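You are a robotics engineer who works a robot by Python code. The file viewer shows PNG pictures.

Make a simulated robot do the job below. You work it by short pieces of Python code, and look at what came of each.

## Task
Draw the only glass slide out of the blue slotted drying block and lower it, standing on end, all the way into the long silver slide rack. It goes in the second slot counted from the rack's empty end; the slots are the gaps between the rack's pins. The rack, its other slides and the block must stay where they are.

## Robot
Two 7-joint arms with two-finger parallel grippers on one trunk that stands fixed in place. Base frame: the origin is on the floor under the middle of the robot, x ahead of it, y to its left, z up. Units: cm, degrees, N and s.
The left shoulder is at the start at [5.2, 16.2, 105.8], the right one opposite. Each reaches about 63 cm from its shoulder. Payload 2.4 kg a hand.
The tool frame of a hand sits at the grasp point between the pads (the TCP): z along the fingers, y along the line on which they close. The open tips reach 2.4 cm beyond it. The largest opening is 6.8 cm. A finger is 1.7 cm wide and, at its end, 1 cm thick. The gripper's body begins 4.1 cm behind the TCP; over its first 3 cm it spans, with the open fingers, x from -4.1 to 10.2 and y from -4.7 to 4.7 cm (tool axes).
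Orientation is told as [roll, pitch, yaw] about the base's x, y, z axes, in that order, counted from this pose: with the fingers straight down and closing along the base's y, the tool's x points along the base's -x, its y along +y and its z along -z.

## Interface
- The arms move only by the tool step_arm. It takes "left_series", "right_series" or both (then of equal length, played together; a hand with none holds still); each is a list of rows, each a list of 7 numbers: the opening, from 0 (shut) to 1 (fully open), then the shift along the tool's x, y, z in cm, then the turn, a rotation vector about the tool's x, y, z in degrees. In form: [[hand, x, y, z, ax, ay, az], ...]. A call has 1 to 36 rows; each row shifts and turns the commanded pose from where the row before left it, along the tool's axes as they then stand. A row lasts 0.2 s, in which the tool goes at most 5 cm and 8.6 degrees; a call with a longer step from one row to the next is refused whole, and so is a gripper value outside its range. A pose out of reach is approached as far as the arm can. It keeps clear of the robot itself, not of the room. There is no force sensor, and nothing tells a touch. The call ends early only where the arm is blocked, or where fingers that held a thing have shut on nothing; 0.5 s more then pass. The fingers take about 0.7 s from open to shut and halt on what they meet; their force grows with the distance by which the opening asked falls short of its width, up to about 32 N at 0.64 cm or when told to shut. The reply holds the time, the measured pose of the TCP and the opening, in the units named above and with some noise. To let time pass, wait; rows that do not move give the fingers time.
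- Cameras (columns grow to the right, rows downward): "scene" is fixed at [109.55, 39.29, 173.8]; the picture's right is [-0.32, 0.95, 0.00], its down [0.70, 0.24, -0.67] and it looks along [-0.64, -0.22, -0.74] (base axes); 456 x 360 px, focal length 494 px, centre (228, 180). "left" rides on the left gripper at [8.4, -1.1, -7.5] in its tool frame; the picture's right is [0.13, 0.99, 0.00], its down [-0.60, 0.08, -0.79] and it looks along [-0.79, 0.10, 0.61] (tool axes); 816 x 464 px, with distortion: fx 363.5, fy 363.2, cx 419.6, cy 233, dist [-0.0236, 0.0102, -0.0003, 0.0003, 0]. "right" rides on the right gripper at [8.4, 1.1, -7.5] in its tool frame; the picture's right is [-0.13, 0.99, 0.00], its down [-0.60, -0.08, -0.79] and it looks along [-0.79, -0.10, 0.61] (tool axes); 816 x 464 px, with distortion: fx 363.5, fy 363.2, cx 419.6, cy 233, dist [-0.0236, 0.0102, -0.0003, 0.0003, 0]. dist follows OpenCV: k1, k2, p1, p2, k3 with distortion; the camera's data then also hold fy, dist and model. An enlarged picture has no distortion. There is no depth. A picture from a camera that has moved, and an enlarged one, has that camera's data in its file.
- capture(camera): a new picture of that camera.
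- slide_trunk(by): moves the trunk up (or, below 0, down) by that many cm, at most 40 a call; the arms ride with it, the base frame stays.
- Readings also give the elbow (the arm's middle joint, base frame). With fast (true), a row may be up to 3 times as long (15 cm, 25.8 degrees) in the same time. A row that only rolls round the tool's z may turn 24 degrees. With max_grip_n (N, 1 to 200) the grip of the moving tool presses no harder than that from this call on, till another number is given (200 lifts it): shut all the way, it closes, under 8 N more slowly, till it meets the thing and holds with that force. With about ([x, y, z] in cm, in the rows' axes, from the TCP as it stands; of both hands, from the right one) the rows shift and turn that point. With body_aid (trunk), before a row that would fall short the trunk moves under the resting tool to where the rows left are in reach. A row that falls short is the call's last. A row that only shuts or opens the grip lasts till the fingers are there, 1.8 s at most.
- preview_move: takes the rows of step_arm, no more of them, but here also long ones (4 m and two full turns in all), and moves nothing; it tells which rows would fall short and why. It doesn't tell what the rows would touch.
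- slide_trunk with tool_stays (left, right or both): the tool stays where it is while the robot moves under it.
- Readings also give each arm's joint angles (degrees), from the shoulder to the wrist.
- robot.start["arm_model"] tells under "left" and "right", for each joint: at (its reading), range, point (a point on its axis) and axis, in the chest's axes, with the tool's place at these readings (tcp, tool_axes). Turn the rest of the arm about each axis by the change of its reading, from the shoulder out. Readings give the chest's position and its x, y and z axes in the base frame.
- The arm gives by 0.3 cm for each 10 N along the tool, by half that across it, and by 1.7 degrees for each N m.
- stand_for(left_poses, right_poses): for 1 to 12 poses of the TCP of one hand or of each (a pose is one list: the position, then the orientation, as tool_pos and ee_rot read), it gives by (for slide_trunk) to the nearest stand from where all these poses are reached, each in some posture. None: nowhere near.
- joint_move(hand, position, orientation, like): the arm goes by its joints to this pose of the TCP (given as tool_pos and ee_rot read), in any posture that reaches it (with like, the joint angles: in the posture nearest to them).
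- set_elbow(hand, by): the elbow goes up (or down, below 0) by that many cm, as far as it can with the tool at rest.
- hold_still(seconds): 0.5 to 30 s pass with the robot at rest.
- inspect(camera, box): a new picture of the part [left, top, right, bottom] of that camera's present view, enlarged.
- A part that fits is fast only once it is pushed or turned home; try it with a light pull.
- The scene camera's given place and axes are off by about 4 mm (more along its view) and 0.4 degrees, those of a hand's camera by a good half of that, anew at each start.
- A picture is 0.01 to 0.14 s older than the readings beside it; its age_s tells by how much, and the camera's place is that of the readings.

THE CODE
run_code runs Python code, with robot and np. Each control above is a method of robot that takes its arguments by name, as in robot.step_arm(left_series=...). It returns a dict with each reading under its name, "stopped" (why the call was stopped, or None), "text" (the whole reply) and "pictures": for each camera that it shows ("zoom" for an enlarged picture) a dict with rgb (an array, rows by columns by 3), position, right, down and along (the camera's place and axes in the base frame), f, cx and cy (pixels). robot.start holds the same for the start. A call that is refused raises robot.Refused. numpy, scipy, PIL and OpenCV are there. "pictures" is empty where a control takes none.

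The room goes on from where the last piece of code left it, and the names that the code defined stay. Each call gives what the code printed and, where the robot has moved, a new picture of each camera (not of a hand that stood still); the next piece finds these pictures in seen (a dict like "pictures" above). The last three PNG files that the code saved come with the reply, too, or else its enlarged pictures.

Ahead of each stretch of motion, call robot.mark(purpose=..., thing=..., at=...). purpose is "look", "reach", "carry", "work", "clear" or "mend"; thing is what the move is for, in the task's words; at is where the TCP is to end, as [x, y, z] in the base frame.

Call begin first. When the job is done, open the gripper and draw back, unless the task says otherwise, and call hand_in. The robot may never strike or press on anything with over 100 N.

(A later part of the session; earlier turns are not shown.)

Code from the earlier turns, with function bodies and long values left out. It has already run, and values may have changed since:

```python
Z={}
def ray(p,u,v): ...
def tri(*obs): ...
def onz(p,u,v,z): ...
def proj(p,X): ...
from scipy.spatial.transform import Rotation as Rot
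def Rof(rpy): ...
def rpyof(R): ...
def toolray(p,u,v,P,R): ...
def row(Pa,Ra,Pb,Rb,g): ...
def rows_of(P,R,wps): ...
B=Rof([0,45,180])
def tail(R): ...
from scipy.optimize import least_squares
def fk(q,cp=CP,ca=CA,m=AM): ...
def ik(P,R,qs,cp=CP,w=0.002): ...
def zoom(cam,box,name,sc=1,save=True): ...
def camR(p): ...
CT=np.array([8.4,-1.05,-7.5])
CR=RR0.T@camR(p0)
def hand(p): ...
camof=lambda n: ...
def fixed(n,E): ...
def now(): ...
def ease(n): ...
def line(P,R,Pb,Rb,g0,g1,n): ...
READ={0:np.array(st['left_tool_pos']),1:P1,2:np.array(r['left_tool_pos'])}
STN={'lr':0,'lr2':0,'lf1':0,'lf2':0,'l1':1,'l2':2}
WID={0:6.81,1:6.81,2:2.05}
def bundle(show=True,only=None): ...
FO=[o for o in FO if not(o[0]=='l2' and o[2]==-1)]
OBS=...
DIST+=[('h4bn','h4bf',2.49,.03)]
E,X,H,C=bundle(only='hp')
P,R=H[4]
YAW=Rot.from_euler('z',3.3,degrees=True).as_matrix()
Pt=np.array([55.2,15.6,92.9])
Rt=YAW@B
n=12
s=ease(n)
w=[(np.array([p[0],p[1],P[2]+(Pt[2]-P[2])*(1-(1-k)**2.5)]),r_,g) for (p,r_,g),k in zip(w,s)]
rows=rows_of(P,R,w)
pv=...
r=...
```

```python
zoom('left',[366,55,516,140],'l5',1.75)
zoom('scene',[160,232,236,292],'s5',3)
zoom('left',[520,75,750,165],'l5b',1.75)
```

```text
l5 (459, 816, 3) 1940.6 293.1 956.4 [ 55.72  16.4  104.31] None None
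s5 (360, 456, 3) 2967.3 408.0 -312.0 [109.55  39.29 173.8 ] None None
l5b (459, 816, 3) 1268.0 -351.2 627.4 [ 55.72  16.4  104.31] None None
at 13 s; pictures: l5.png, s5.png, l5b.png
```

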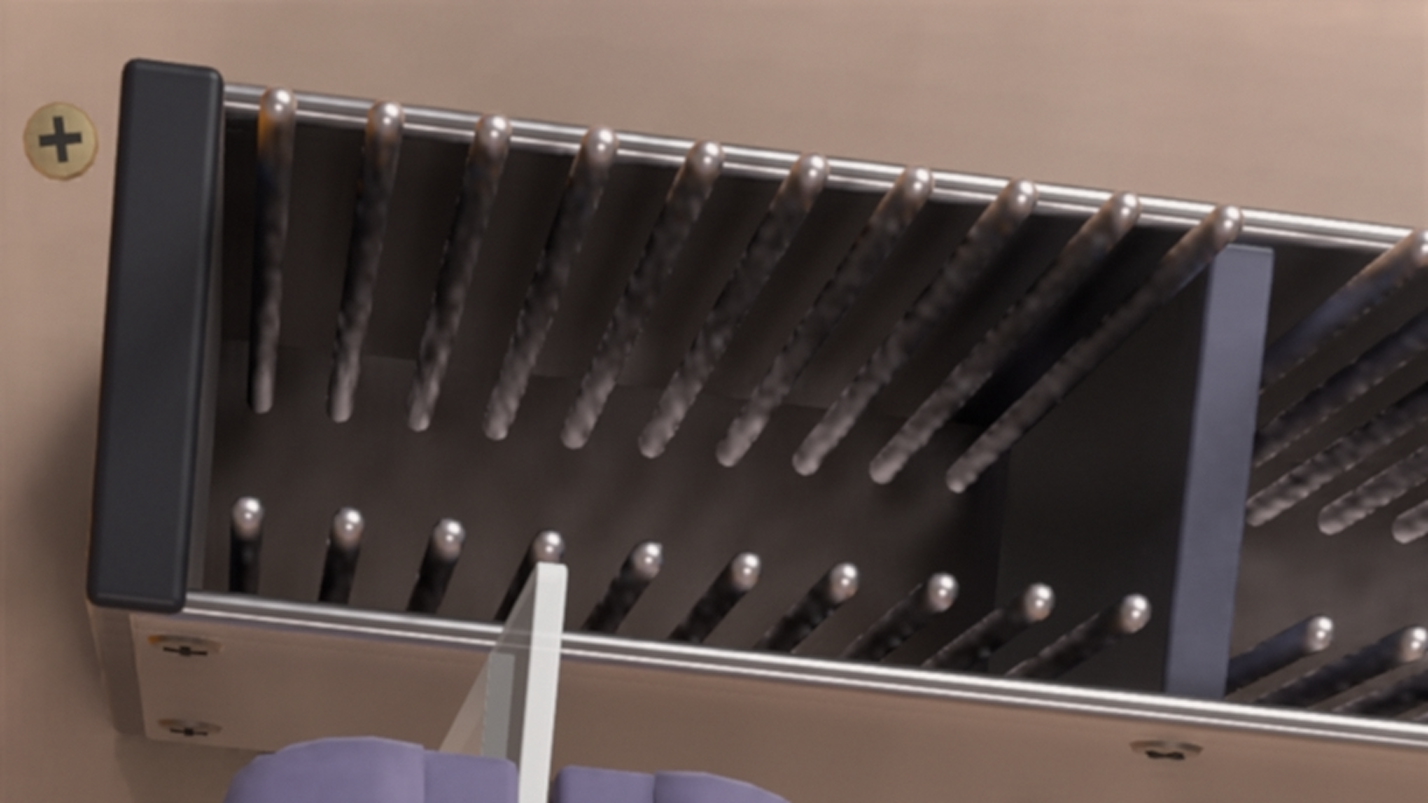

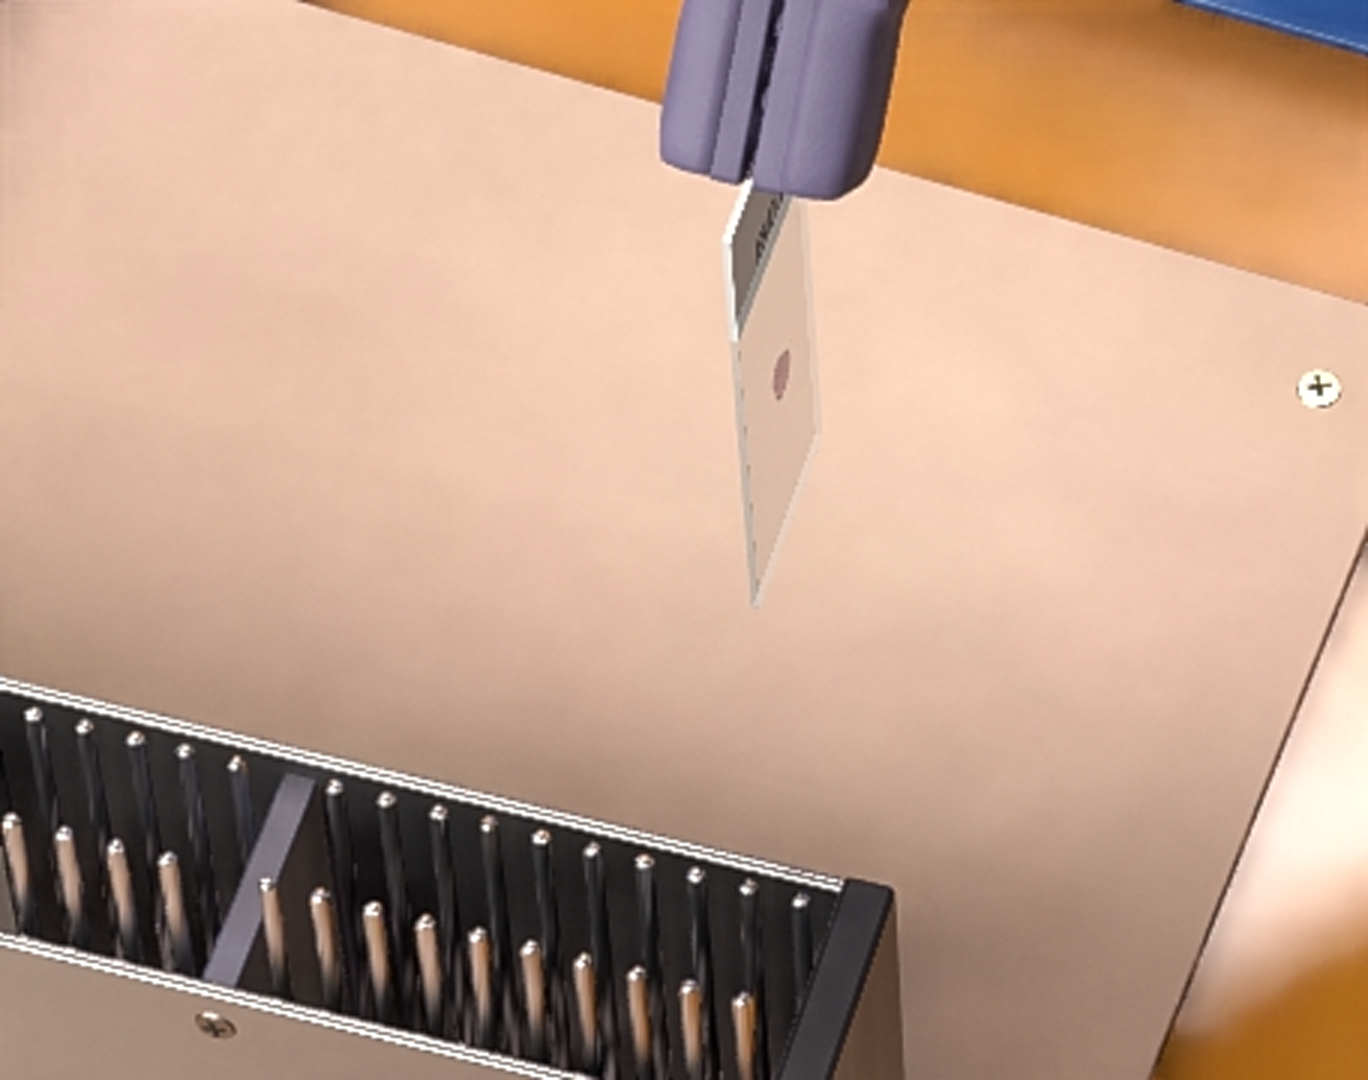

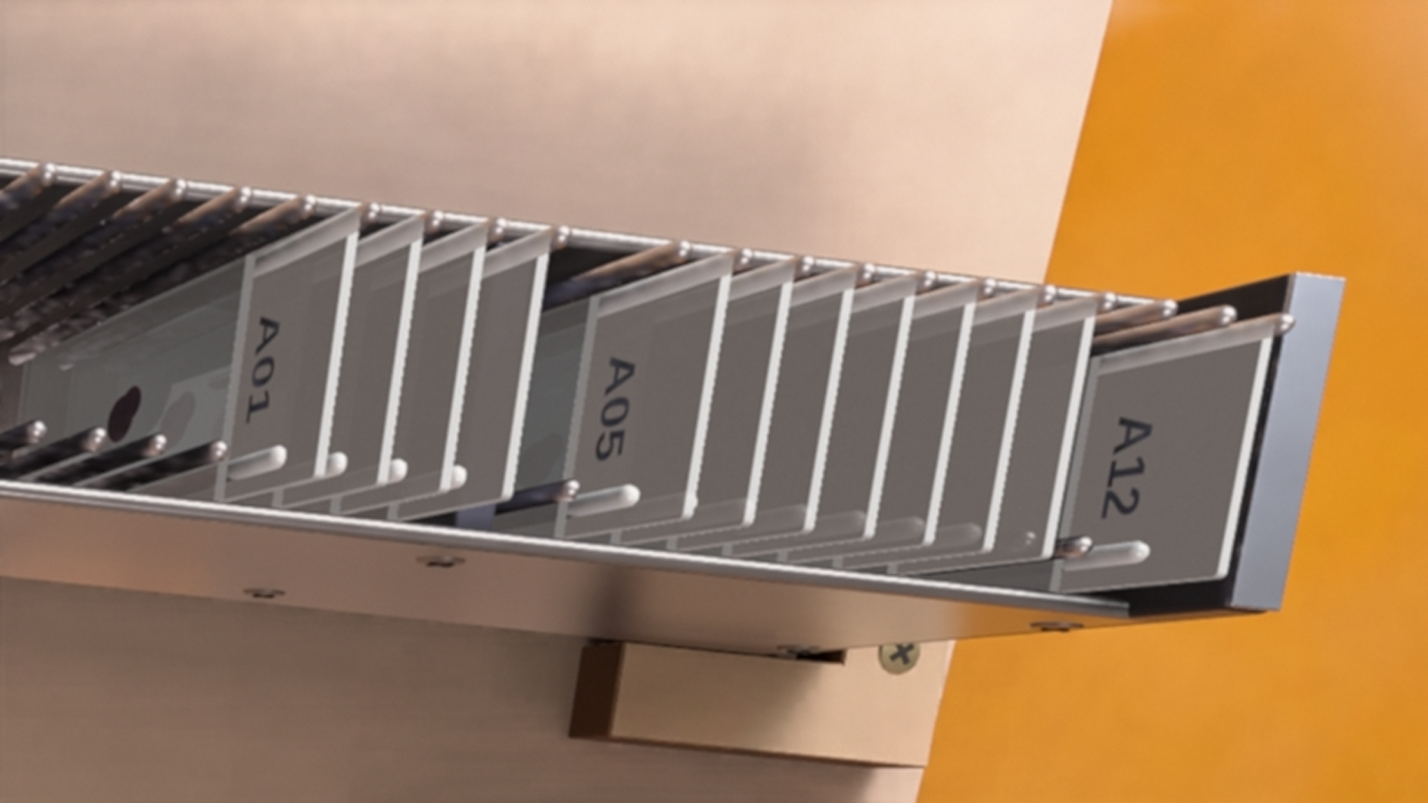

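```python
STN['l5']=5;STN['l5b']=5
lf=[(278,105),(386,118),(493,131),(600,144),(707,158),(812,171),(917,184),(1020,197),(1124,210),(1226,223)]
ln=[(247,514),(348,525),(448,535),(548,547),(647,558),(746,569),(843,580),(942,590),(1038,601),(1134,612)]
sn=[(801,902),(749,888),(696,876),(644,862),(593,850),(541,838),(489,825),(438,813),(386,801),(334,788)]
sf=[(742,1001),(689,988),(637,974),(583,961),(530,948),(477,935),(425,922),(373,909),(320,897),(268,885)]
for i in range(10):
    OBS+=[('l5',f'p{i+1}f',lf[i][0]/1.75,lf[i][1]/1.75),('l5',f'p{i+1}n',ln[i][0]/1.75,ln[i][1]/1.75),('s5',f'p{i+1}f',sf[i][0]/3,sf[i][1]/3),('s5',f'p{i+1}n',sn[i][0]/3,sn[i][1]/3)]
OBS+=[('l5','h5t',552/1.75,564/1.75),('s5','h5t',728/3,239/3),('l5','w1',60/1.75,140/1.75),('s5','w1',1319/3,387/3),
('l5b','a1f',356/1.75,207/1.75),('l5b','a1n',320/1.75,476/1.75),('l5b','a5f',729/1.75,254/1.75),('l5b','a5n',687/1.75,518/1.75),('l5b','k4',901/1.75,653/1.75),('l5b','k2',440/1.75,562/1.75),('l5b','k1',264/1.75,594/1.75)]
E,X,H,C=bundle(only='hpaw')
P,R=H[5];print('top in hand',(B@R.T@(X['h5t']-P)).round(2),rpyof(R))
SB={'t':[2.95,0,-1.19],'bn':[.46,.02,-8.67],'bf':[2.95,.02,-8.67]}
for k,v in SB.items(): print(k,(proj(C['s5'],P+R@B.T@np.array(v))*3).round(0))
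Fp=np.array([X[f'p{i}f'] for i in range(1,11)]);Np=np.array([X[f'p{i}n'] for i in range(1,11)])
for Q in(Fp,Np):
    c=np.polyfit(np.arange(1,11),Q,1);print(c.round(3),np.degrees(np.arctan2(c[0,0],-c[0,1])),(c[0]*2.5+c[1]).round(3))
for z in(81.2,81.4):
    print(z,'far wall in',onz(C['l5'],440/1.75,135/1.75,z),'out',onz(C['l5'],440/1.75,108/1.75,z),'near wall in',onz(C['l5'],390/1.75,613/1.75,z),'out',onz(C['l5'],390/1.75,636/1.75,z))
for z in(75.3,75.5,75.7): print('pin feet',onz(C['l5'],340/1.75,410/1.75,z),onz(C['l5'],419/1.75,419/1.75,z),onz(C['l5'],959/1.75,481/1.75,z))
```

```text
[[-3.99  1.05  3.67  0.37  1.89 -1.35]
 [-0.26  0.13  0.42  0.56  1.1  -0.17]
 [ 0.27  0.45 -0.23 -0.58  0.5  -0.77]] [0.81 0.04 2.31] cost 5577.916524565785 319 max 88.226915524791 108
hand 0 [ 36.58  28.28 104.82] minus cam [ 0.47 -0.91  0.18 -0.47 -0.11  0.45] minus read [ 0.42 -0.73  0.11]
hand 1 [37.79 12.47 90.79] minus cam [-0.02  0.13 -0.07  0.44  0.13  0.  ] minus read [-0.    0.31 -0.05]
hand 2 [37.01 12.27 85.34] minus cam [-0.05  0.25  0.01  0.17  0.12  0.02] minus read [0.11 0.2  0.16]
hand 3 [36.89 12.26 84.03] minus cam [-0.04  0.14 -0.01  0.    0.    0.01] minus read [0.02 0.24 0.05]
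hand 4 [36.98 12.27 89.41] minus cam [-0.01  0.19 -0.01  0.    0.    0.01] minus read [0.23 0.36 0.02]
hand 5 [54.56 16.08 93.13] minus cam [-0.58  0.75  0.06 -0.95 -0.64 -0.18] minus read [-0.48  0.67  0.04]
a1f [62.4   6.79 83.6 ]
a1n [59.95  6.64 83.64]
a5f [62.65  3.13 83.72]
a5n [60.19  2.96 83.74]
h3t [39.76 12.39 83.01]
h4bf [39.81 12.77 81.14]
h4bn [37.34 12.76 81.1 ]
h4t [39.83 12.36 88.46]
h5t [57.52 16.14 91.79]
p10f [62.03 11.67 83.48]
p10n [59.98 11.53 82.34]
p1f [61.58 17.28 83.63]
p1n [59.56 17.12 82.44]
p2f [61.63 16.66 83.62]
p2n [59.61 16.5  82.44]
p3f [61.68 16.07 83.55]
p3n [59.66 15.91 82.39]
p4f [61.74 15.44 83.53]
p4n [59.7  15.28 82.4 ]
p5f [61.78 14.81 83.52]
p5n [59.75 14.66 82.38]
p6f [61.83 14.18 83.51]
p6n [59.8  14.03 82.36]
p7f [61.88 13.56 83.51]
p7n [59.84 13.41 82.36]
p8f [61.93 12.93 83.51]
p8n [59.89 12.78 82.36]
p9f [61.98 12.3  83.49]
p9n [59.94 12.15 82.34]
w1 [58.32 18.52 92.21]
top in hand [ 2.95 -0.1  -1.37] [   1.23285168   45.55249989 -175.75693093]
t [807. 249.]
bn [857. 460.]
bf [793. 637.]
[[ 0.05  -0.624 -0.016]
 [61.534 17.919 83.622]] 4.560152060047849 [61.658 16.36  83.583]
[[ 0.047 -0.622 -0.012]
 [59.513 17.761 82.445]] 4.322699569522694 [59.631 16.205 82.416]
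81.2 far wall in [62.38 16.27 81.2 ] out [62.54 16.3  81.2 ] near wall in [59.37 16.14 81.2 ] out [59.22 16.12 81.2 ]
81.4 far wall in [62.31 16.28 81.4 ] out [62.47 16.31 81.4 ] near wall in [59.33 16.16 81.4 ] out [59.18 16.13 81.4 ]
pin feet [62.07 16.43 75.3 ] [62.12 15.78 75.3 ] [62.45 11.25 75.3 ]
pin feet [62.02 16.44 75.5 ] [62.07 15.8  75.5 ] [62.4 11.3 75.5]
pin feet [61.97 16.44 75.7 ] [62.02 15.81 75.7 ] [62.35 11.34 75.7 ]
at 13 s; pictures: none, as the robot has not moved
```

```python
OBS=[o for o in OBS if o[1]!='w1']
E,X,H,C=bundle(only='hpak')
P,R=H[5];print('top in hand',(B@R.T@(X['h5t']-P)).round(2),rpyof(R))
for k,v in SB.items(): print(k,(proj(C['s5'],P+R@B.T@np.array(v))*3).round(0))
Fp=np.array([X[f'p{i}f'] for i in range(1,11)]);Np=np.array([X[f'p{i}n'] for i in range(1,11)])
for Q in(Fp,Np):
    c=np.polyfit(np.arange(1,11),Q,1);print(c.round(3),np.degrees(np.arctan2(c[0,0],-c[0,1])),(c[0]*2.5+c[1]).round(3))
for z in(81.2,81.4):
    print(z,'far wall in',onz(C['l5'],440/1.75,135/1.75,z),'out',onz(C['l5'],440/1.75,108/1.75,z),'near wall in',onz(C['l5'],390/1.75,613/1.75,z),'out',onz(C['l5'],390/1.75,636/1.75,z))
for z in(75.3,75.5,75.7): print('pin feet',onz(C['l5'],340/1.75,410/1.75,z),onz(C['l5'],419/1.75,419/1.75,z),onz(C['l5'],959/1.75,481/1.75,z))
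```

```text
[[-0.2   0.22  0.05 -0.07 -0.03  0.02]
 [-0.03 -0.06  0.25 -0.28  0.07 -0.  ]
 [ 0.02  0.35 -0.16 -0.12  0.13 -0.14]] [0.83 0.08 2.37] cost 18.704545768000813 315 max 1.6587730347844245 133
hand 0 [ 36.17  29.11 104.67] minus cam [ 0.06 -0.07  0.04 -0.   -0.08  0.02] minus read [ 0.01  0.1  -0.04]
hand 1 [37.87 12.31 90.92] minus cam [ 0.06 -0.03  0.06 -0.01 -0.03 -0.02] minus read [0.08 0.15 0.08]
hand 2 [37.01 12.09 85.18] minus cam [-0.04  0.06 -0.15  0.03  0.03  0.02] minus read [ 0.11  0.02 -0.  ]
hand 3 [36.92 12.1  84.04] minus cam [ 0.   -0.01  0.   -0.   -0.   -0.  ] minus read [0.05 0.08 0.06]
hand 4 [36.88 12.05 89.4 ] minus cam [-0.11 -0.02 -0.02 -0.    0.   -0.  ] minus read [0.13 0.14 0.01]
hand 5 [55.11 15.44 93.08] minus cam [-0.04  0.1   0.01 -0.03  0.02 -0.05] minus read [ 0.07  0.03 -0.01]
a1f [62.78  6.31 82.96]
a1n [60.3   6.14 82.96]
a5f [63.    2.54 82.98]
a5n [60.52  2.36 82.98]
h3t [39.9  12.21 82.8 ]
h4bf [39.84 12.56 80.75]
h4bn [37.36 12.58 80.73]
h4t [39.84 12.11 88.21]
h5t [58.03 15.63 92.01]
k1 [60.15  3.44 76.62]
k2 [60.14  3.47 80.65]
k3 [60.56 -3.78 80.64]
k4 [60.81 -5.39 76.4 ]
p10f [62.44 11.22 82.92]
p10n [60.35 11.08 81.72]
p1f [62.08 16.96 82.96]
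p1n [59.99 16.83 81.75]
p2f [62.12 16.33 82.96]
p2n [60.03 16.19 81.75]
p3f [62.16 15.69 82.95]
p3n [60.08 15.56 81.72]
p4f [62.21 15.05 82.95]
p4n [60.11 14.92 81.74]
p5f [62.24 14.41 82.95]
p5n [60.15 14.28 81.73]
p6f [62.28 13.77 82.95]
p6n [60.19 13.64 81.72]
p7f [62.32 13.13 82.95]
p7n [60.23 13.   81.73]
p8f [62.36 12.5  82.95]
p8n [60.27 12.36 81.73]
p9f [62.4  11.85 82.94]
p9n [60.31 11.72 81.71]
top in hand [ 2.93  0.01 -1.07] [  -0.14191118   44.95054963 -176.60210902]
t [726. 246.]
bn [818. 440.]
bf [756. 614.]
[[ 0.04  -0.639 -0.003]
 [62.041 17.604 82.963]] 3.5783597854974714 [62.141 16.007 82.956]
[[ 0.04  -0.639 -0.004]
 [59.951 17.473 81.749]] 3.591311779082286 [60.051 15.875 81.74 ]
81.2 far wall in [62.61 15.95 81.2 ] out [62.78 15.98 81.2 ] near wall in [59.63 15.84 81.2 ] out [59.49 15.81 81.2 ]
81.4 far wall in [62.55 15.96 81.4 ] out [62.72 15.98 81.4 ] near wall in [59.6  15.84 81.4 ] out [59.45 15.82 81.4 ]
pin feet [62.15 16.3  75.3 ] [62.19 15.65 75.3 ] [62.47 11.16 75.3 ]
pin feet [62.11 16.3  75.5 ] [62.15 15.66 75.5 ] [62.42 11.2  75.5 ]
pin feet [62.06 16.3  75.7 ] [62.1  15.66 75.7 ] [62.38 11.24 75.7 ]
at 13 s; pictures: none, as the robot has not moved
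```

```python
YAW=Rot.from_euler('z',3.58,degrees=True).as_matrix();RT=YAW@B
Pt=np.array([59.40,15.82,92.15])
rows=rows_of(P,R,line(P,R,Pt,RT,0,0,5))
robot.mark(purpose='carry',thing='glass slide',at=[59.4,15.8,84.2])
r=robot.step_arm(left_series=rows);print(r['stopped'],r['left_tool_pos'],r['left_ee_rot'],r['left_grip_width'],r['left_joint angles'],r['chest position'])
READ[6]=np.array(r['left_tool_pos']);WID[6]=r['left_grip_width']
zoom('left',[360,100,530,196],'l6',1.75)
zoom('scene',[160,245,236,305],'s6',3)
print(hand(Z['l6'])[0],rpyof(hand(Z['l6'])[1]))
```

```text
None [59.39, 15.98, 92.17] [-0.4, 45.1, -176.8] 0.0 [93.0, 28.7, -85.4, 63.4, 53.4, -56.3, -132.4] [3.95, 0.04, 106.09]
l6 (459, 816, 3) 1726.7 286.5 635.0 [ 60.15  17.02 103.56] None None
s6 (360, 456, 3) 2967.3 408.0 -390.0 [109.55  39.29 173.8 ] None None
[59.57200217 15.96357009 92.31445091] [  -0.22528864   44.97055044 -176.6188413 ]
at 15 s; pictures: scene, left, l6.png, s6.png
```

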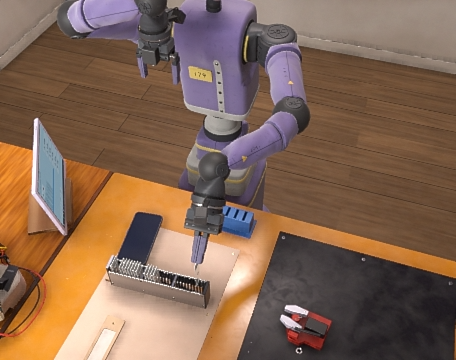

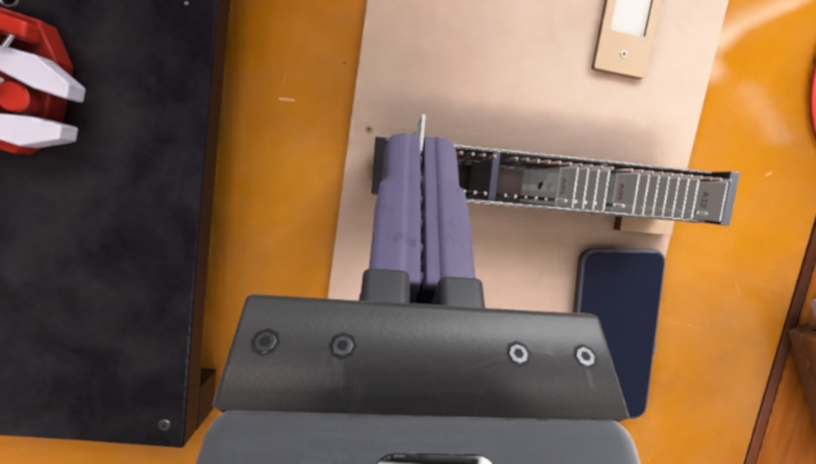

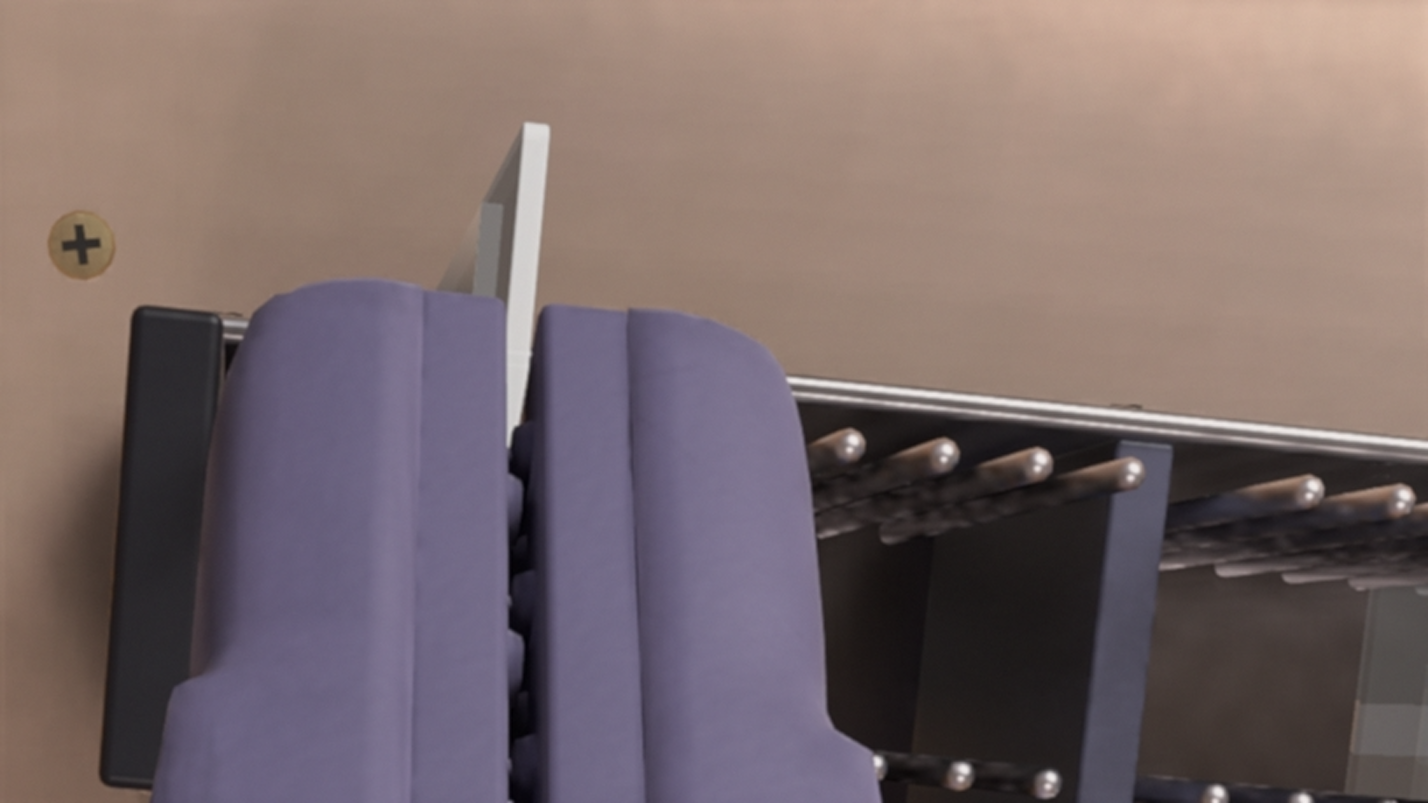

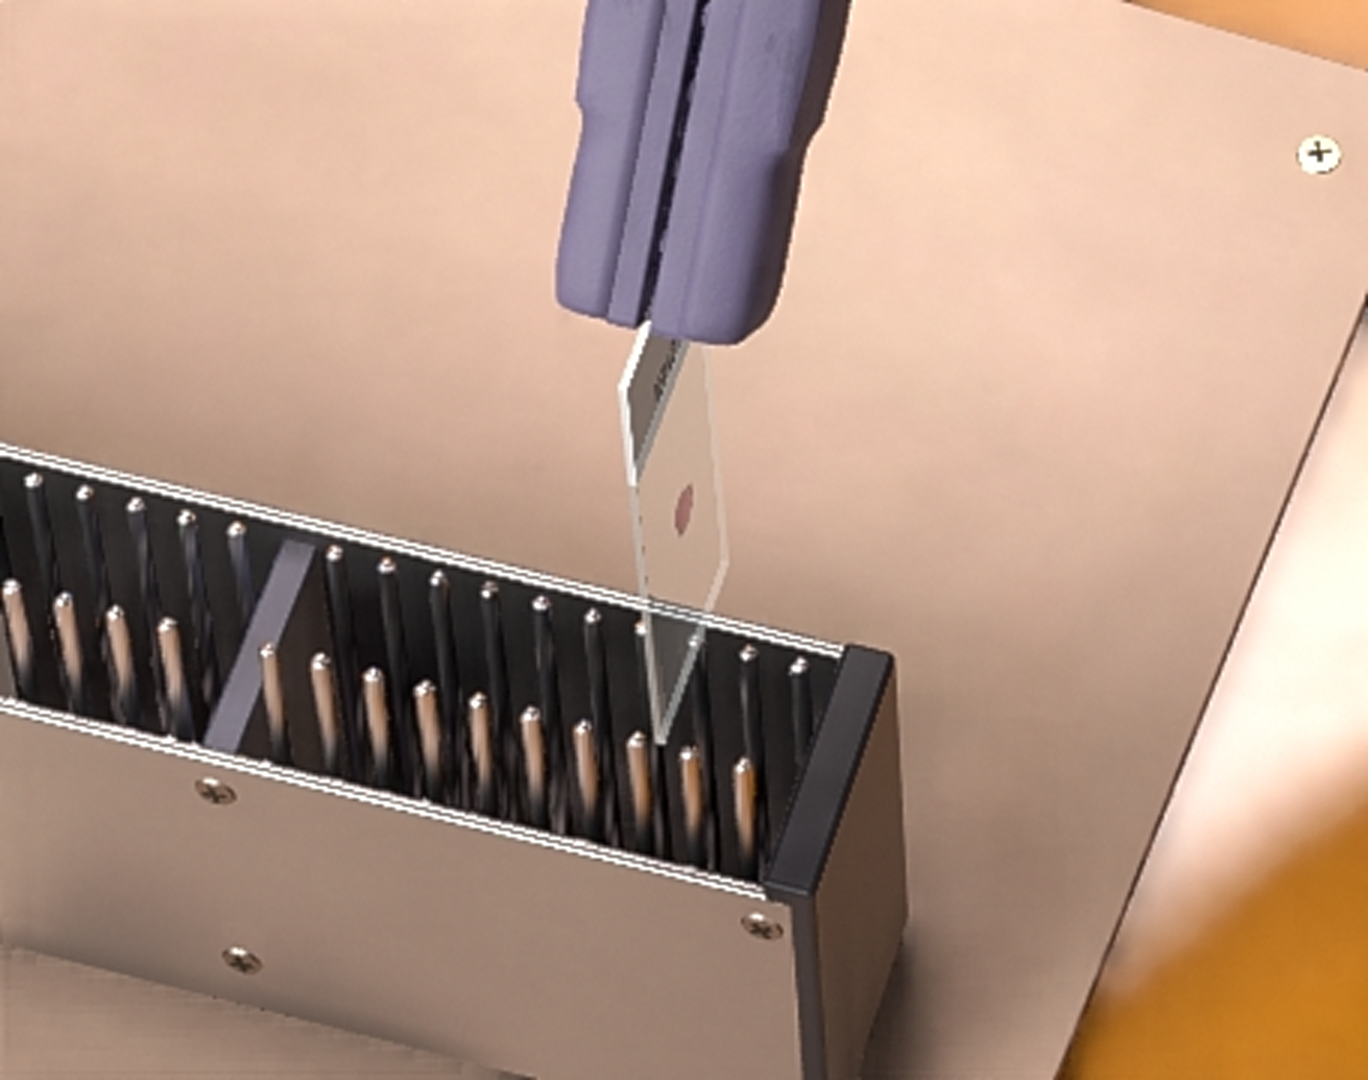

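```python
STN['l6']=6
HO=[(o[0],int(o[1][1]),o[1][2:],o[2],o[3]) for o in OBS if o[1][0]=='h']
OBS=[o for o in OBS if o[1][0]!='h'];DIST=[('sn','sf',2.49,.03)]
HO+=[('s5',5,'bn',820/3,434/3),('s5',5,'bf',756/3,607/3),('l6',6,'t',537/1.75,124/1.75),('s6',6,'t',623/3,386/3),('s6',6,'bf',661/3,743/3),('s6',6,'bn',726/3,563/3)]
OBS+=[('l6',n,u/1.75,v/1.75) for n,u,v in[('p7f',849,444),('p8f',943,454),('p9f',1036,463),('p10f',1128,473),('p9n',959,774),('p10n',1047,783),('w1',81,244),('e1',133,308),('e2',100,782),('e3',1121,441)]]
OBS+=[('l5',n,u/1.75,v/1.75) for n,u,v in[('w1',60,140),('e1',124,59),('e2',87,604),('e3',1216,245)]]
def bundle(only=''):
    names=sorted({o[1] for o in OBS});ns=max(STN.values())+1
    X0=[tri(*[(Z[o[0]],o[2],o[3]) for o in OBS if o[1]==n])[0] for n in names]
    H0={k:hand(Z[n]) for n,k in STN.items()}
    def unpack(x):
        E=x[:18].reshape(3,6);F=x[18:21];D=x[21:21+6*ns].reshape(ns,6);Q=x[21+6*ns:].reshape(-1,3);X=dict(zip(names,Q));S=dict(zip(('t','bn','bf'),Q[-3:]))
        H={k:(H0[k][0]+D[k,:3],Rot.from_rotvec(D[k,3:],degrees=True).as_matrix()@H0[k][1]) for k in H0}
        C={}
        for n in {o[0] for o in OBS+FO+HO}|set(STN):
            if n[0]=='l':
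                P,R=H[STN[n]];p=dict(Z[n]);Rc=R@CR;p['position']=P+R@CT+Rc@E[1][:3]
                p['right'],p['down'],p['along']=(Rc@Rot.from_rotvec(E[1][3:],degrees=True).as_matrix()).T;C[n]=p
            else: C[n]=fixed(n,E)
        return E,F,D,X,H,C,S
    def res(x):
        E,F,D,X,H,C,S=unpack(x);out=[]
        def add(p,Y,u,v):
            d=np.linalg.norm(Y-p['position']);out.extend((proj(p,Y)-[u,v])/p['f']*d/(0.012+0.0003*d))
        for n,k,u,v in OBS: add(C[n],X[k],u,v)
        for n,h,sx,sy,u,v in FO:
            P,R=H[STN[h]];add(C[n],P+R@((F+[0,WID[STN[h]]/2,0])*[sx,sy,1]),u,v)
        for n,k,m,u,v in HO:
            P,R=H[k];add(C[n],P+R@B.T@S[m],u,v)
        for a,b,d,s in DIST: out.append((np.linalg.norm(X[a]-X[b])-d)/s)
        out.append((np.linalg.norm(S['bn']-S['bf'])-2.49)/.02);out.append((np.linalg.norm(S['t']-S['bf'])-7.49)/.04)
        out.extend(E[0]/[.3,.3,.5,.3,.3,.3]);out.extend(E[1]/[.15,.15,.25,.17,.17,.17]);out.extend(E[2]/[.25,.25,.3,.2,.2,.2])
        out.extend((F-[.83,.08,2.38])/[.03,.08,.04]);out.extend((D/[.12,.12,.12,.1,.1,.1]).ravel())
        for k in H: out.extend((H[k][0]-READ[k]-[.07,.08,.02])/.08)
        return np.array(out)
    s=least_squares(res,np.r_[np.zeros(18),.83,.08,2.38,np.zeros(6*ns),np.ravel(X0),SB['t'],SB['bn'],SB['bf']])
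    E,F,D,X,H,C,S=unpack(s.x)
    print('cost',round(s.cost,1),len(s.fun),'max',np.abs(s.fun).max().round(1),np.abs(s.fun).argmax()//2,{k:v.round(2) for k,v in S.items()})
    for k in H:
        if k>4: print('hand',k,H[k][0].round(2),rpyof(H[k][1]).round(2),'minus read',(H[k][0]-READ[k]).round(2))
    return E,X,H,C,S
def slot():
    cs=[np.polyfit(np.arange(1,11),np.array([X[f'p{i}{s}'] for i in range(1,11)]),1) for s in 'fn']
    c=(cs[0]+cs[1])/2;O=c[0]*2.5+c[1];O[2]=np.mean([X[k][2] for k in('a1f','a1n','a5f','a5n')])
    return O,Rot.from_euler('z',np.arctan2(c[0,0],-c[0,1])).as_matrix()
def report(k):
    O,Y=slot();P,R=H[k];print('slot',O.round(2),'far pin z',X['p2f'][2].round(2))
    for m in S: print(m,(Y.T@(P+R@B.T@S[m]-O)).round(2))
E,X,H,C,S=bundle();report(6)
```

```text
cost 24.8 383 max 1.5 190 {'t': array([ 2.95,  0.  , -1.15]), 'bn': array([ 0.46,  0.02, -8.64]), 'bf': array([ 2.94,  0.02, -8.63])}
hand 5 [55.09 15.47 93.14] [  -0.16   44.95 -176.59] minus read [0.05 0.06 0.05]
hand 6 [59.5  15.94 92.21] [  -0.21   44.98 -176.61] minus read [ 0.11 -0.04  0.04]
slot [61.1  15.98 82.99] far pin z 82.97
t [1.35 0.06 8.07]
bn [-1.14  0.1   0.58]
bf [1.35 0.1  0.59]
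at 15 s; pictures: none, as the robot has not moved
```

```python
P,R=H[6];O,Y=slot()
w=[(P+Y@np.array(d),R,0) for d in([-.07,-.06,-.15],[-.1,-.08,-.55],[-.1,-.08,-1.1],[-.1,-.08,-1.65],[-.1,-.08,-2.0])]
robot.mark(purpose='carry',thing='glass slide',at=[59.4,15.8,84.2])
r=robot.step_arm(left_series=rows_of(P,R,w));print(r['stopped'],r['left_tool_pos'],r['left_ee_rot'],r['left_grip_width'],r['left_joint angles'],r['chest position'])
READ[7]=np.array(r['left_tool_pos']);WID[7]=r['left_grip_width']
zoom('left',[350,100,550,212],'l7',1.75)
zoom('scene',[160,245,236,305],'s7',3)
print(hand(Z['l7'])[0],rpyof(hand(Z['l7'])[1]))
```

```text
None [59.28, 15.86, 90.04] [-0.4, 45.1, -176.8] 0.0 [90.4, 28.6, -86.0, 63.3, 51.2, -54.1, -130.6] [3.95, 0.04, 106.09]
l7 (459, 816, 3) 1476.5 283.7 543.8 [ 60.04  16.96 101.42] None None
s7 (360, 456, 3) 2967.3 408.0 -390.0 [109.55  39.29 173.8 ] None None
[59.46955722 15.92069647 90.17246946] [  -0.34056836   45.01938485 -176.75997795]
at 16 s; pictures: scene, left, l7.png, s7.png
```

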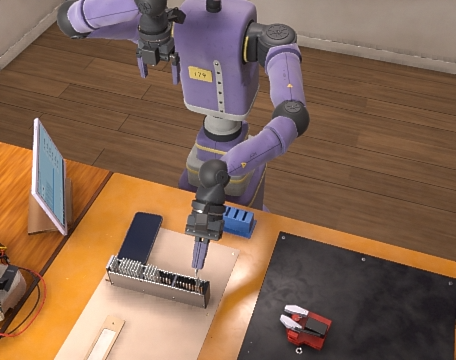

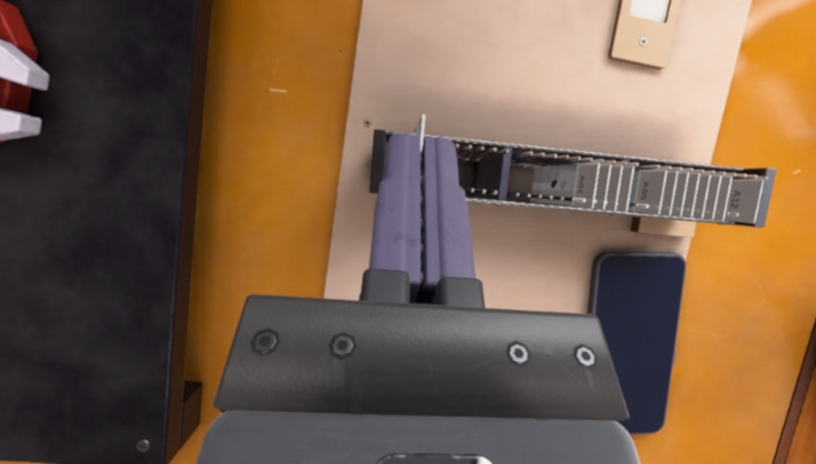

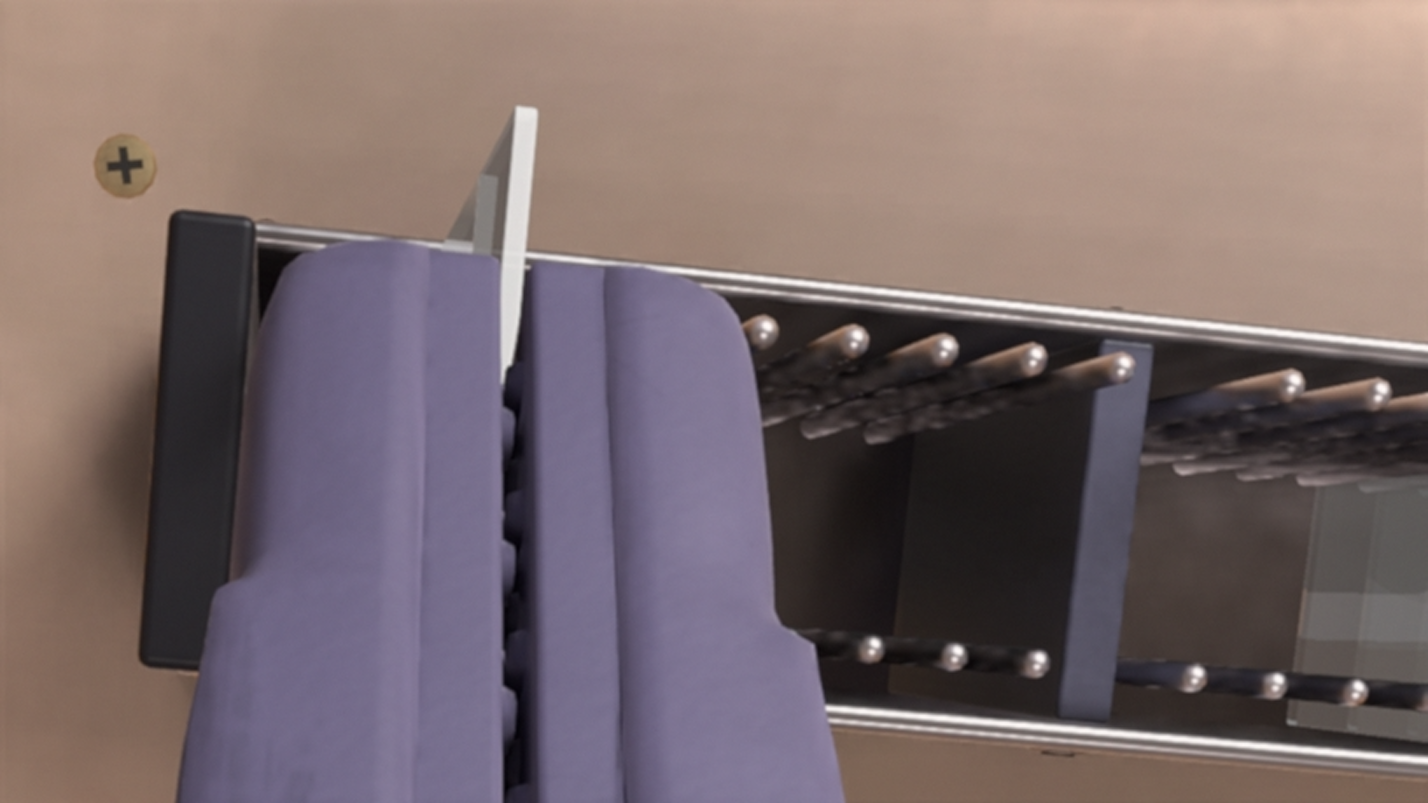

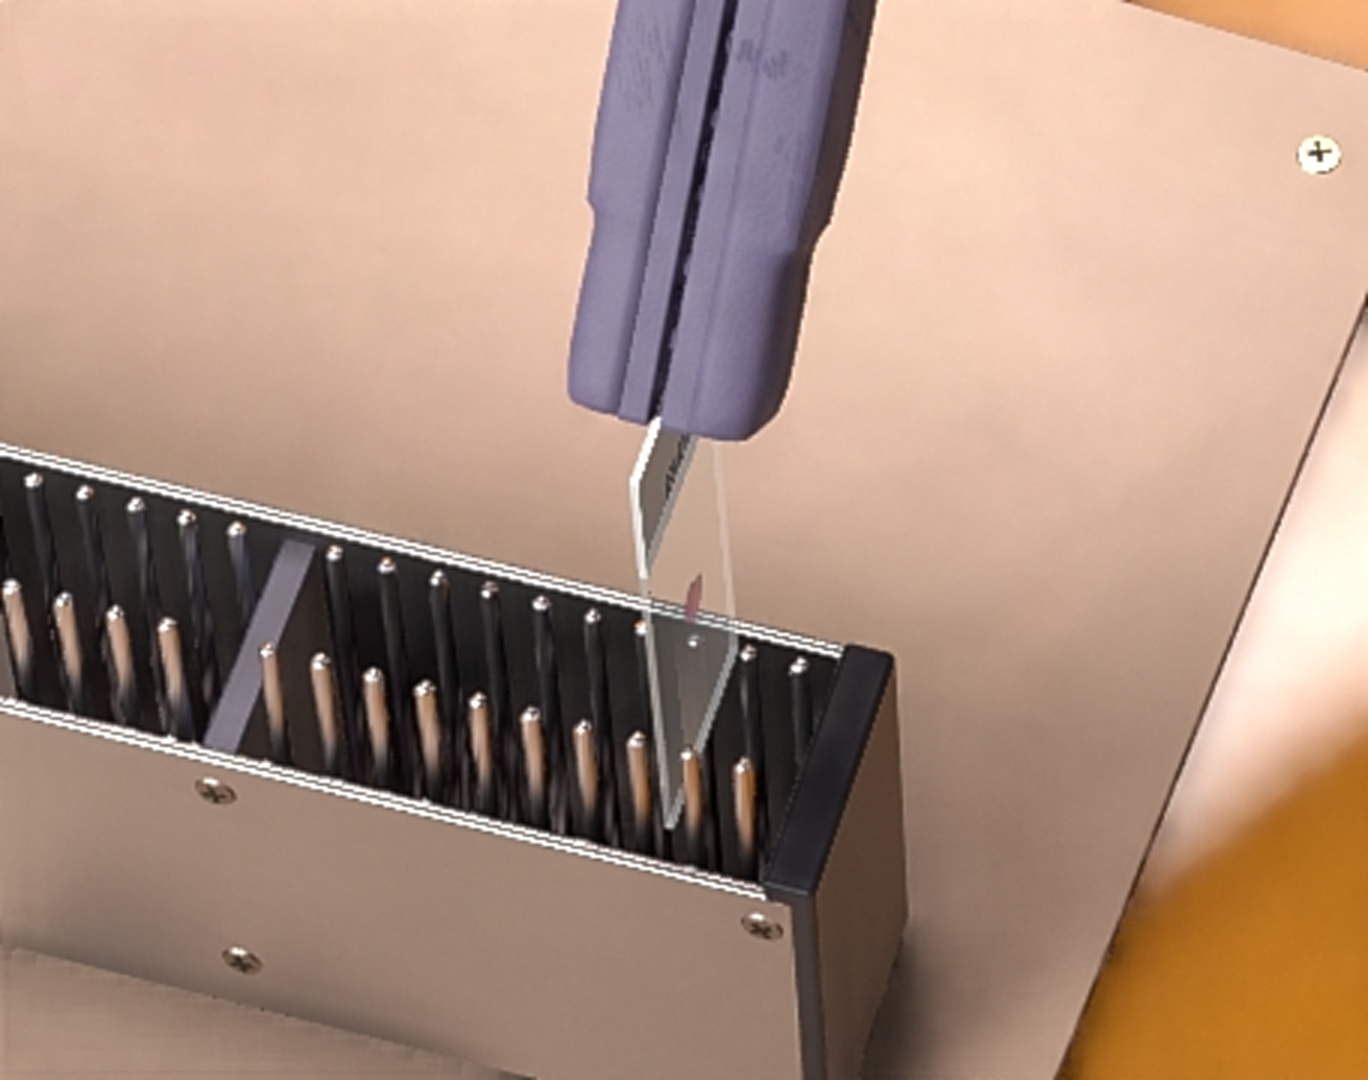

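```python
STN['l7']=7
HO+=[('l7',7,'t',527/1.75,107/1.75),('s7',7,'t',635/3,481/3),('s7',7,'bf',670/3,828/3),('s7',7,'bn',734/3,650/3)]
OBS+=[('l7',n,u/1.75,v/1.75) for n,u,v in[('p6f',763,330),('p7f',853,339),('p8f',943,349),('p9f',1032,358),('p10f',1120,367),('p8n',870,649),('p9n',953,656),('p10n',1035,664),('w1',125,166),('e1',171,211),('e2',139,663),('e3',1102,341)]]
E,X,H,C,S=bundle();report(7)
P,R=H[7];O,Y=slot()
b=Y.T@(P+R@B.T@(S['bn']+S['bf'])/2-O);t=Y.T@(P+R@B.T@S['t']-O)
if abs(b[0])<.1 and abs(b[1])<.1:
    dz=t[2]-0.5
    w=[(P+Y@np.array([-b[0]*min(1,s*5),-(b[1]+t[1])/2*min(1,s*5),-dz*s]),R,0) for s in ease(10)]
    robot.mark(purpose='carry',thing='glass slide',at=[59.4,15.8,84.2])
    r=robot.step_arm(left_series=rows_of(P,R,w));print(r['stopped'],r['left_tool_pos'],r['left_ee_rot'],r['left_grip_width'],r['left_joint angles'],r['chest position'])
    READ[8]=np.array(r['left_tool_pos']);WID[8]=r['left_grip_width']
    zoom('left',[350,90,590,225],'l8',1.75)
    zoom('scene',[160,245,236,305],'s8',3)
```

```text
cost 27.0 424 max 1.4 172 {'t': array([ 2.95,  0.  , -1.15]), 'bn': array([ 0.46,  0.02, -8.65]), 'bf': array([ 2.95,  0.02, -8.63])}
hand 5 [55.09 15.48 93.14] [  -0.17   44.94 -176.6 ] minus read [0.05 0.07 0.05]
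hand 6 [59.5  15.95 92.21] [  -0.22   44.98 -176.64] minus read [ 0.11 -0.03  0.04]
hand 7 [59.38 15.9  90.09] [  -0.31   45.04 -176.71] minus read [0.1  0.04 0.05]
slot [61.1  15.99 82.99] far pin z 82.97
t [1.23 0.03 5.96]
bn [-1.24  0.08 -1.54]
bf [ 1.24  0.08 -1.52]
None [59.29, 15.76, 84.52] [-0.4, 45.1, -176.8] 0.0 [83.8, 26.1, -87.2, 57.7, 46.5, -46.8, -128.2] [3.95, 0.04, 106.09]
l8 (459, 816, 3) 1225.6 236.5 485.8 [59.93 16.89 95.76] None None
s8 (360, 456, 3) 2967.3 408.0 -390.0 [109.55  39.29 173.8 ] None None
at 18 s; pictures: scene, left, l8.png, s8.png
```

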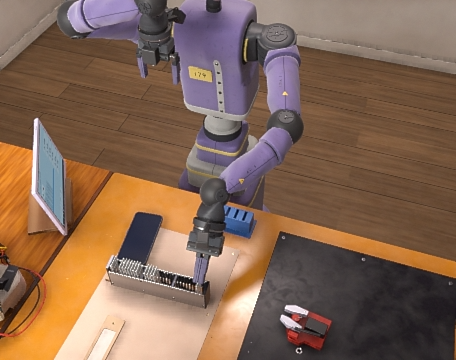

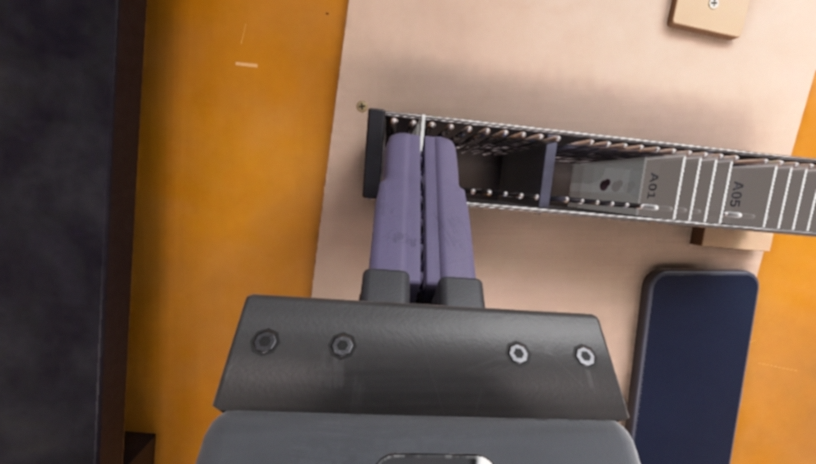

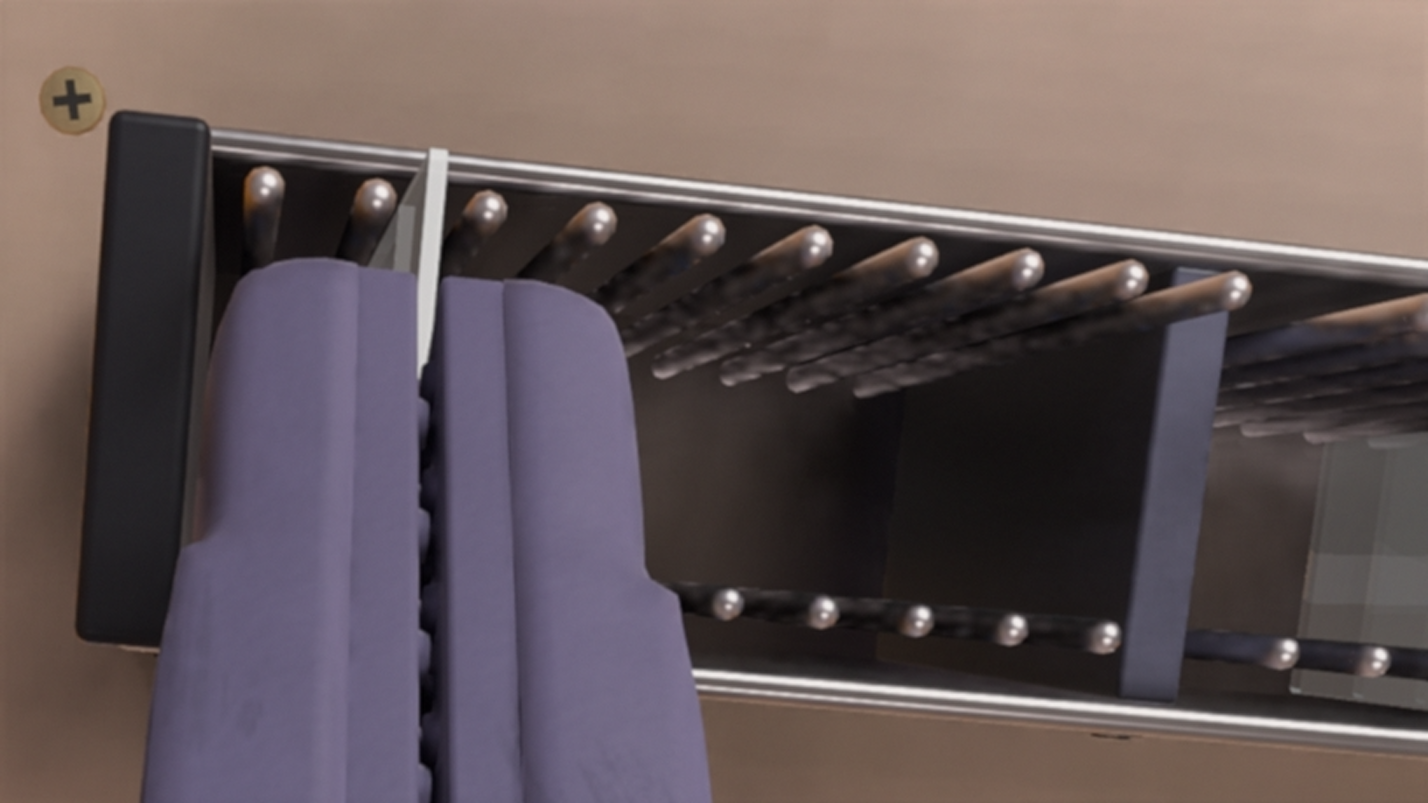

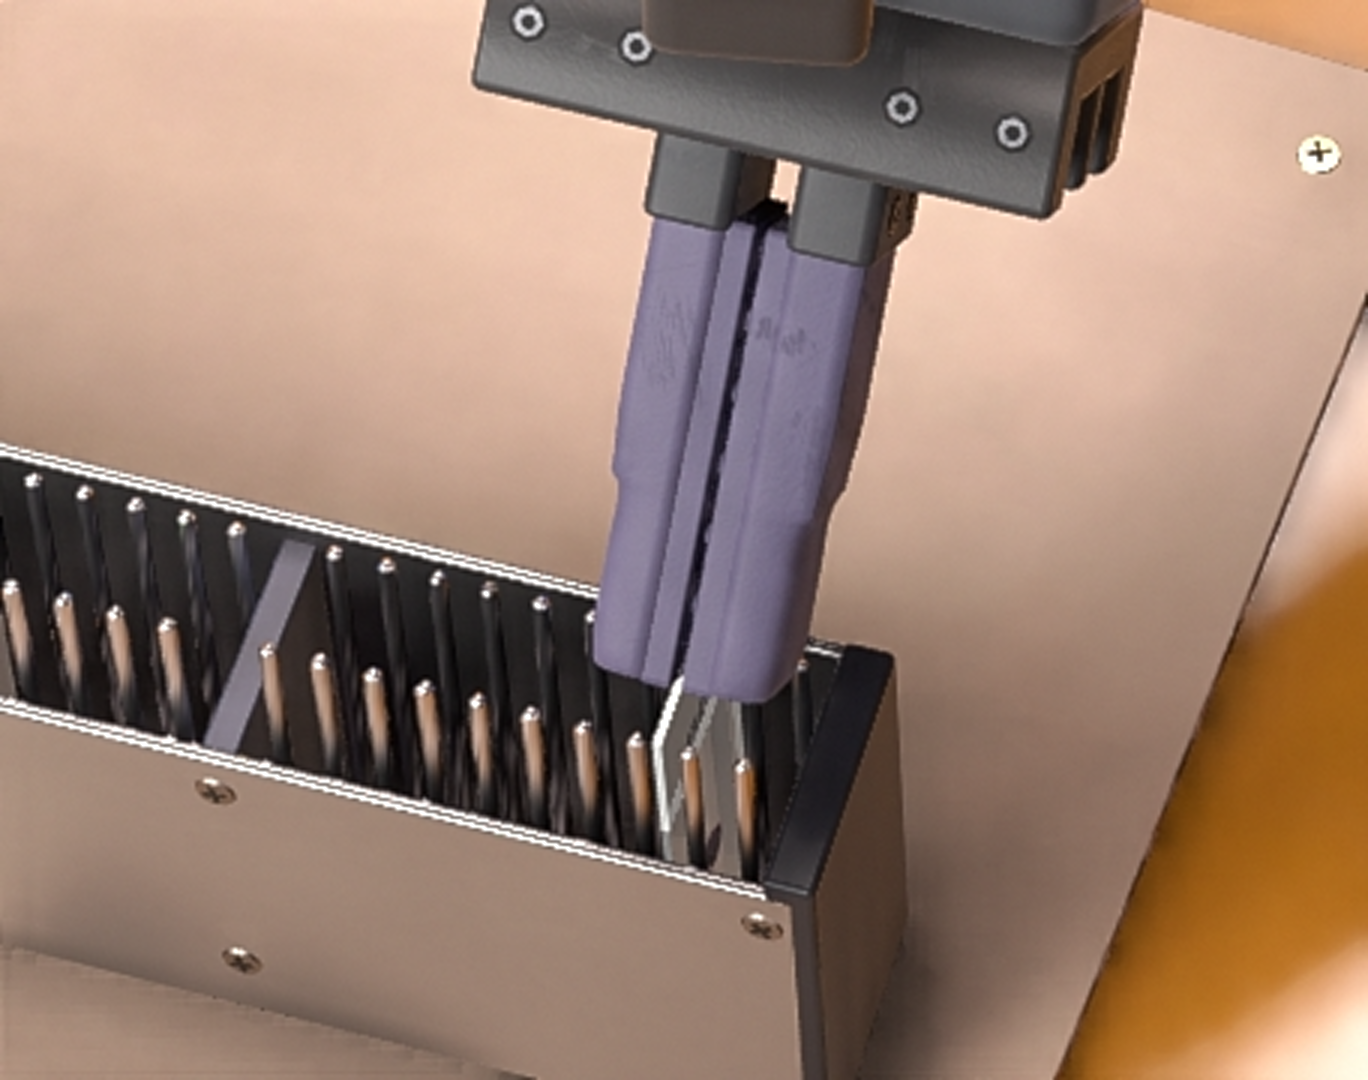

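```python
STN['l8']=8
HO+=[('l8',8,'t',438/1.75,149/1.75),('s8',8,'t',657/3,739/3)]
OBS+=[('l8',n,u/1.75,v/1.75) for n,u,v in[('p1f',265,186),('p2f',376,198),('p3f',487,210),('p4f',597,221),('p5f',706,233),('p6f',813,244),('p7f',919,256),('p8f',1024,268),('p9f',1129,279),('p10f',1232,290),('p6n',727,603),('p7n',822,611),('p8n',917,620),('p9n',1011,628),('p10n',1103,636),('w1',72,100),('e1',111,111),('e2',76,638),('e3',1176,267)]]
E,X,H,C,S=bundle();report(8)
P,R=H[8];O,Y=slot();t=Y.T@(P+R@B.T@S['t']-O)
dz=float(np.clip(t[2]-0.02,0,0.5));print(dz)
robot.mark(purpose='carry',thing='glass slide',at=[59.4,15.8,84.2])
r=robot.step_arm(left_series=rows_of(P,R,line(P,R,P-[0,0,dz],R,0,0,3)));print(r['stopped'],r['left_tool_pos'],r['left_ee_rot'],r['left_grip_width'])
zoom('left',[350,90,590,225],'l9',1.5)
zoom('scene',[160,245,236,305],'s9',2);
```

```text
cost 29.2 475 max 1.5 233 {'t': array([ 2.95,  0.01, -1.14]), 'bn': array([ 0.47,  0.02, -8.64]), 'bf': array([ 2.95,  0.02, -8.62])}
hand 5 [55.08 15.47 93.13] [  -0.18   44.94 -176.62] minus read [0.04 0.06 0.04]
hand 6 [59.5  15.94 92.2 ] [  -0.22   44.98 -176.64] minus read [ 0.11 -0.04  0.03]
hand 7 [59.37 15.89 90.08] [  -0.31   45.04 -176.72] minus read [0.09 0.03 0.04]
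hand 8 [59.41 15.89 84.58] [  -0.39   45.04 -176.8 ] minus read [0.12 0.13 0.06]
slot [61.09 15.98 82.97] far pin z 82.96
t [1.26 0.03 0.47]
bn [-1.21  0.09 -7.04]
bf [ 1.27  0.08 -7.02]
0.44542025254318274
None [59.16, 15.75, 84.2] [-0.4, 45.1, -176.9] 0.0
l9 (459, 816, 3) 1225.6 236.5 485.8 [59.95 16.87 95.4 ] None None
s9 (360, 456, 3) 2967.3 408.0 -390.0 [109.55  39.29 173.8 ] None None
at 19 s; pictures: scene, left, l9.png, s9.png
```

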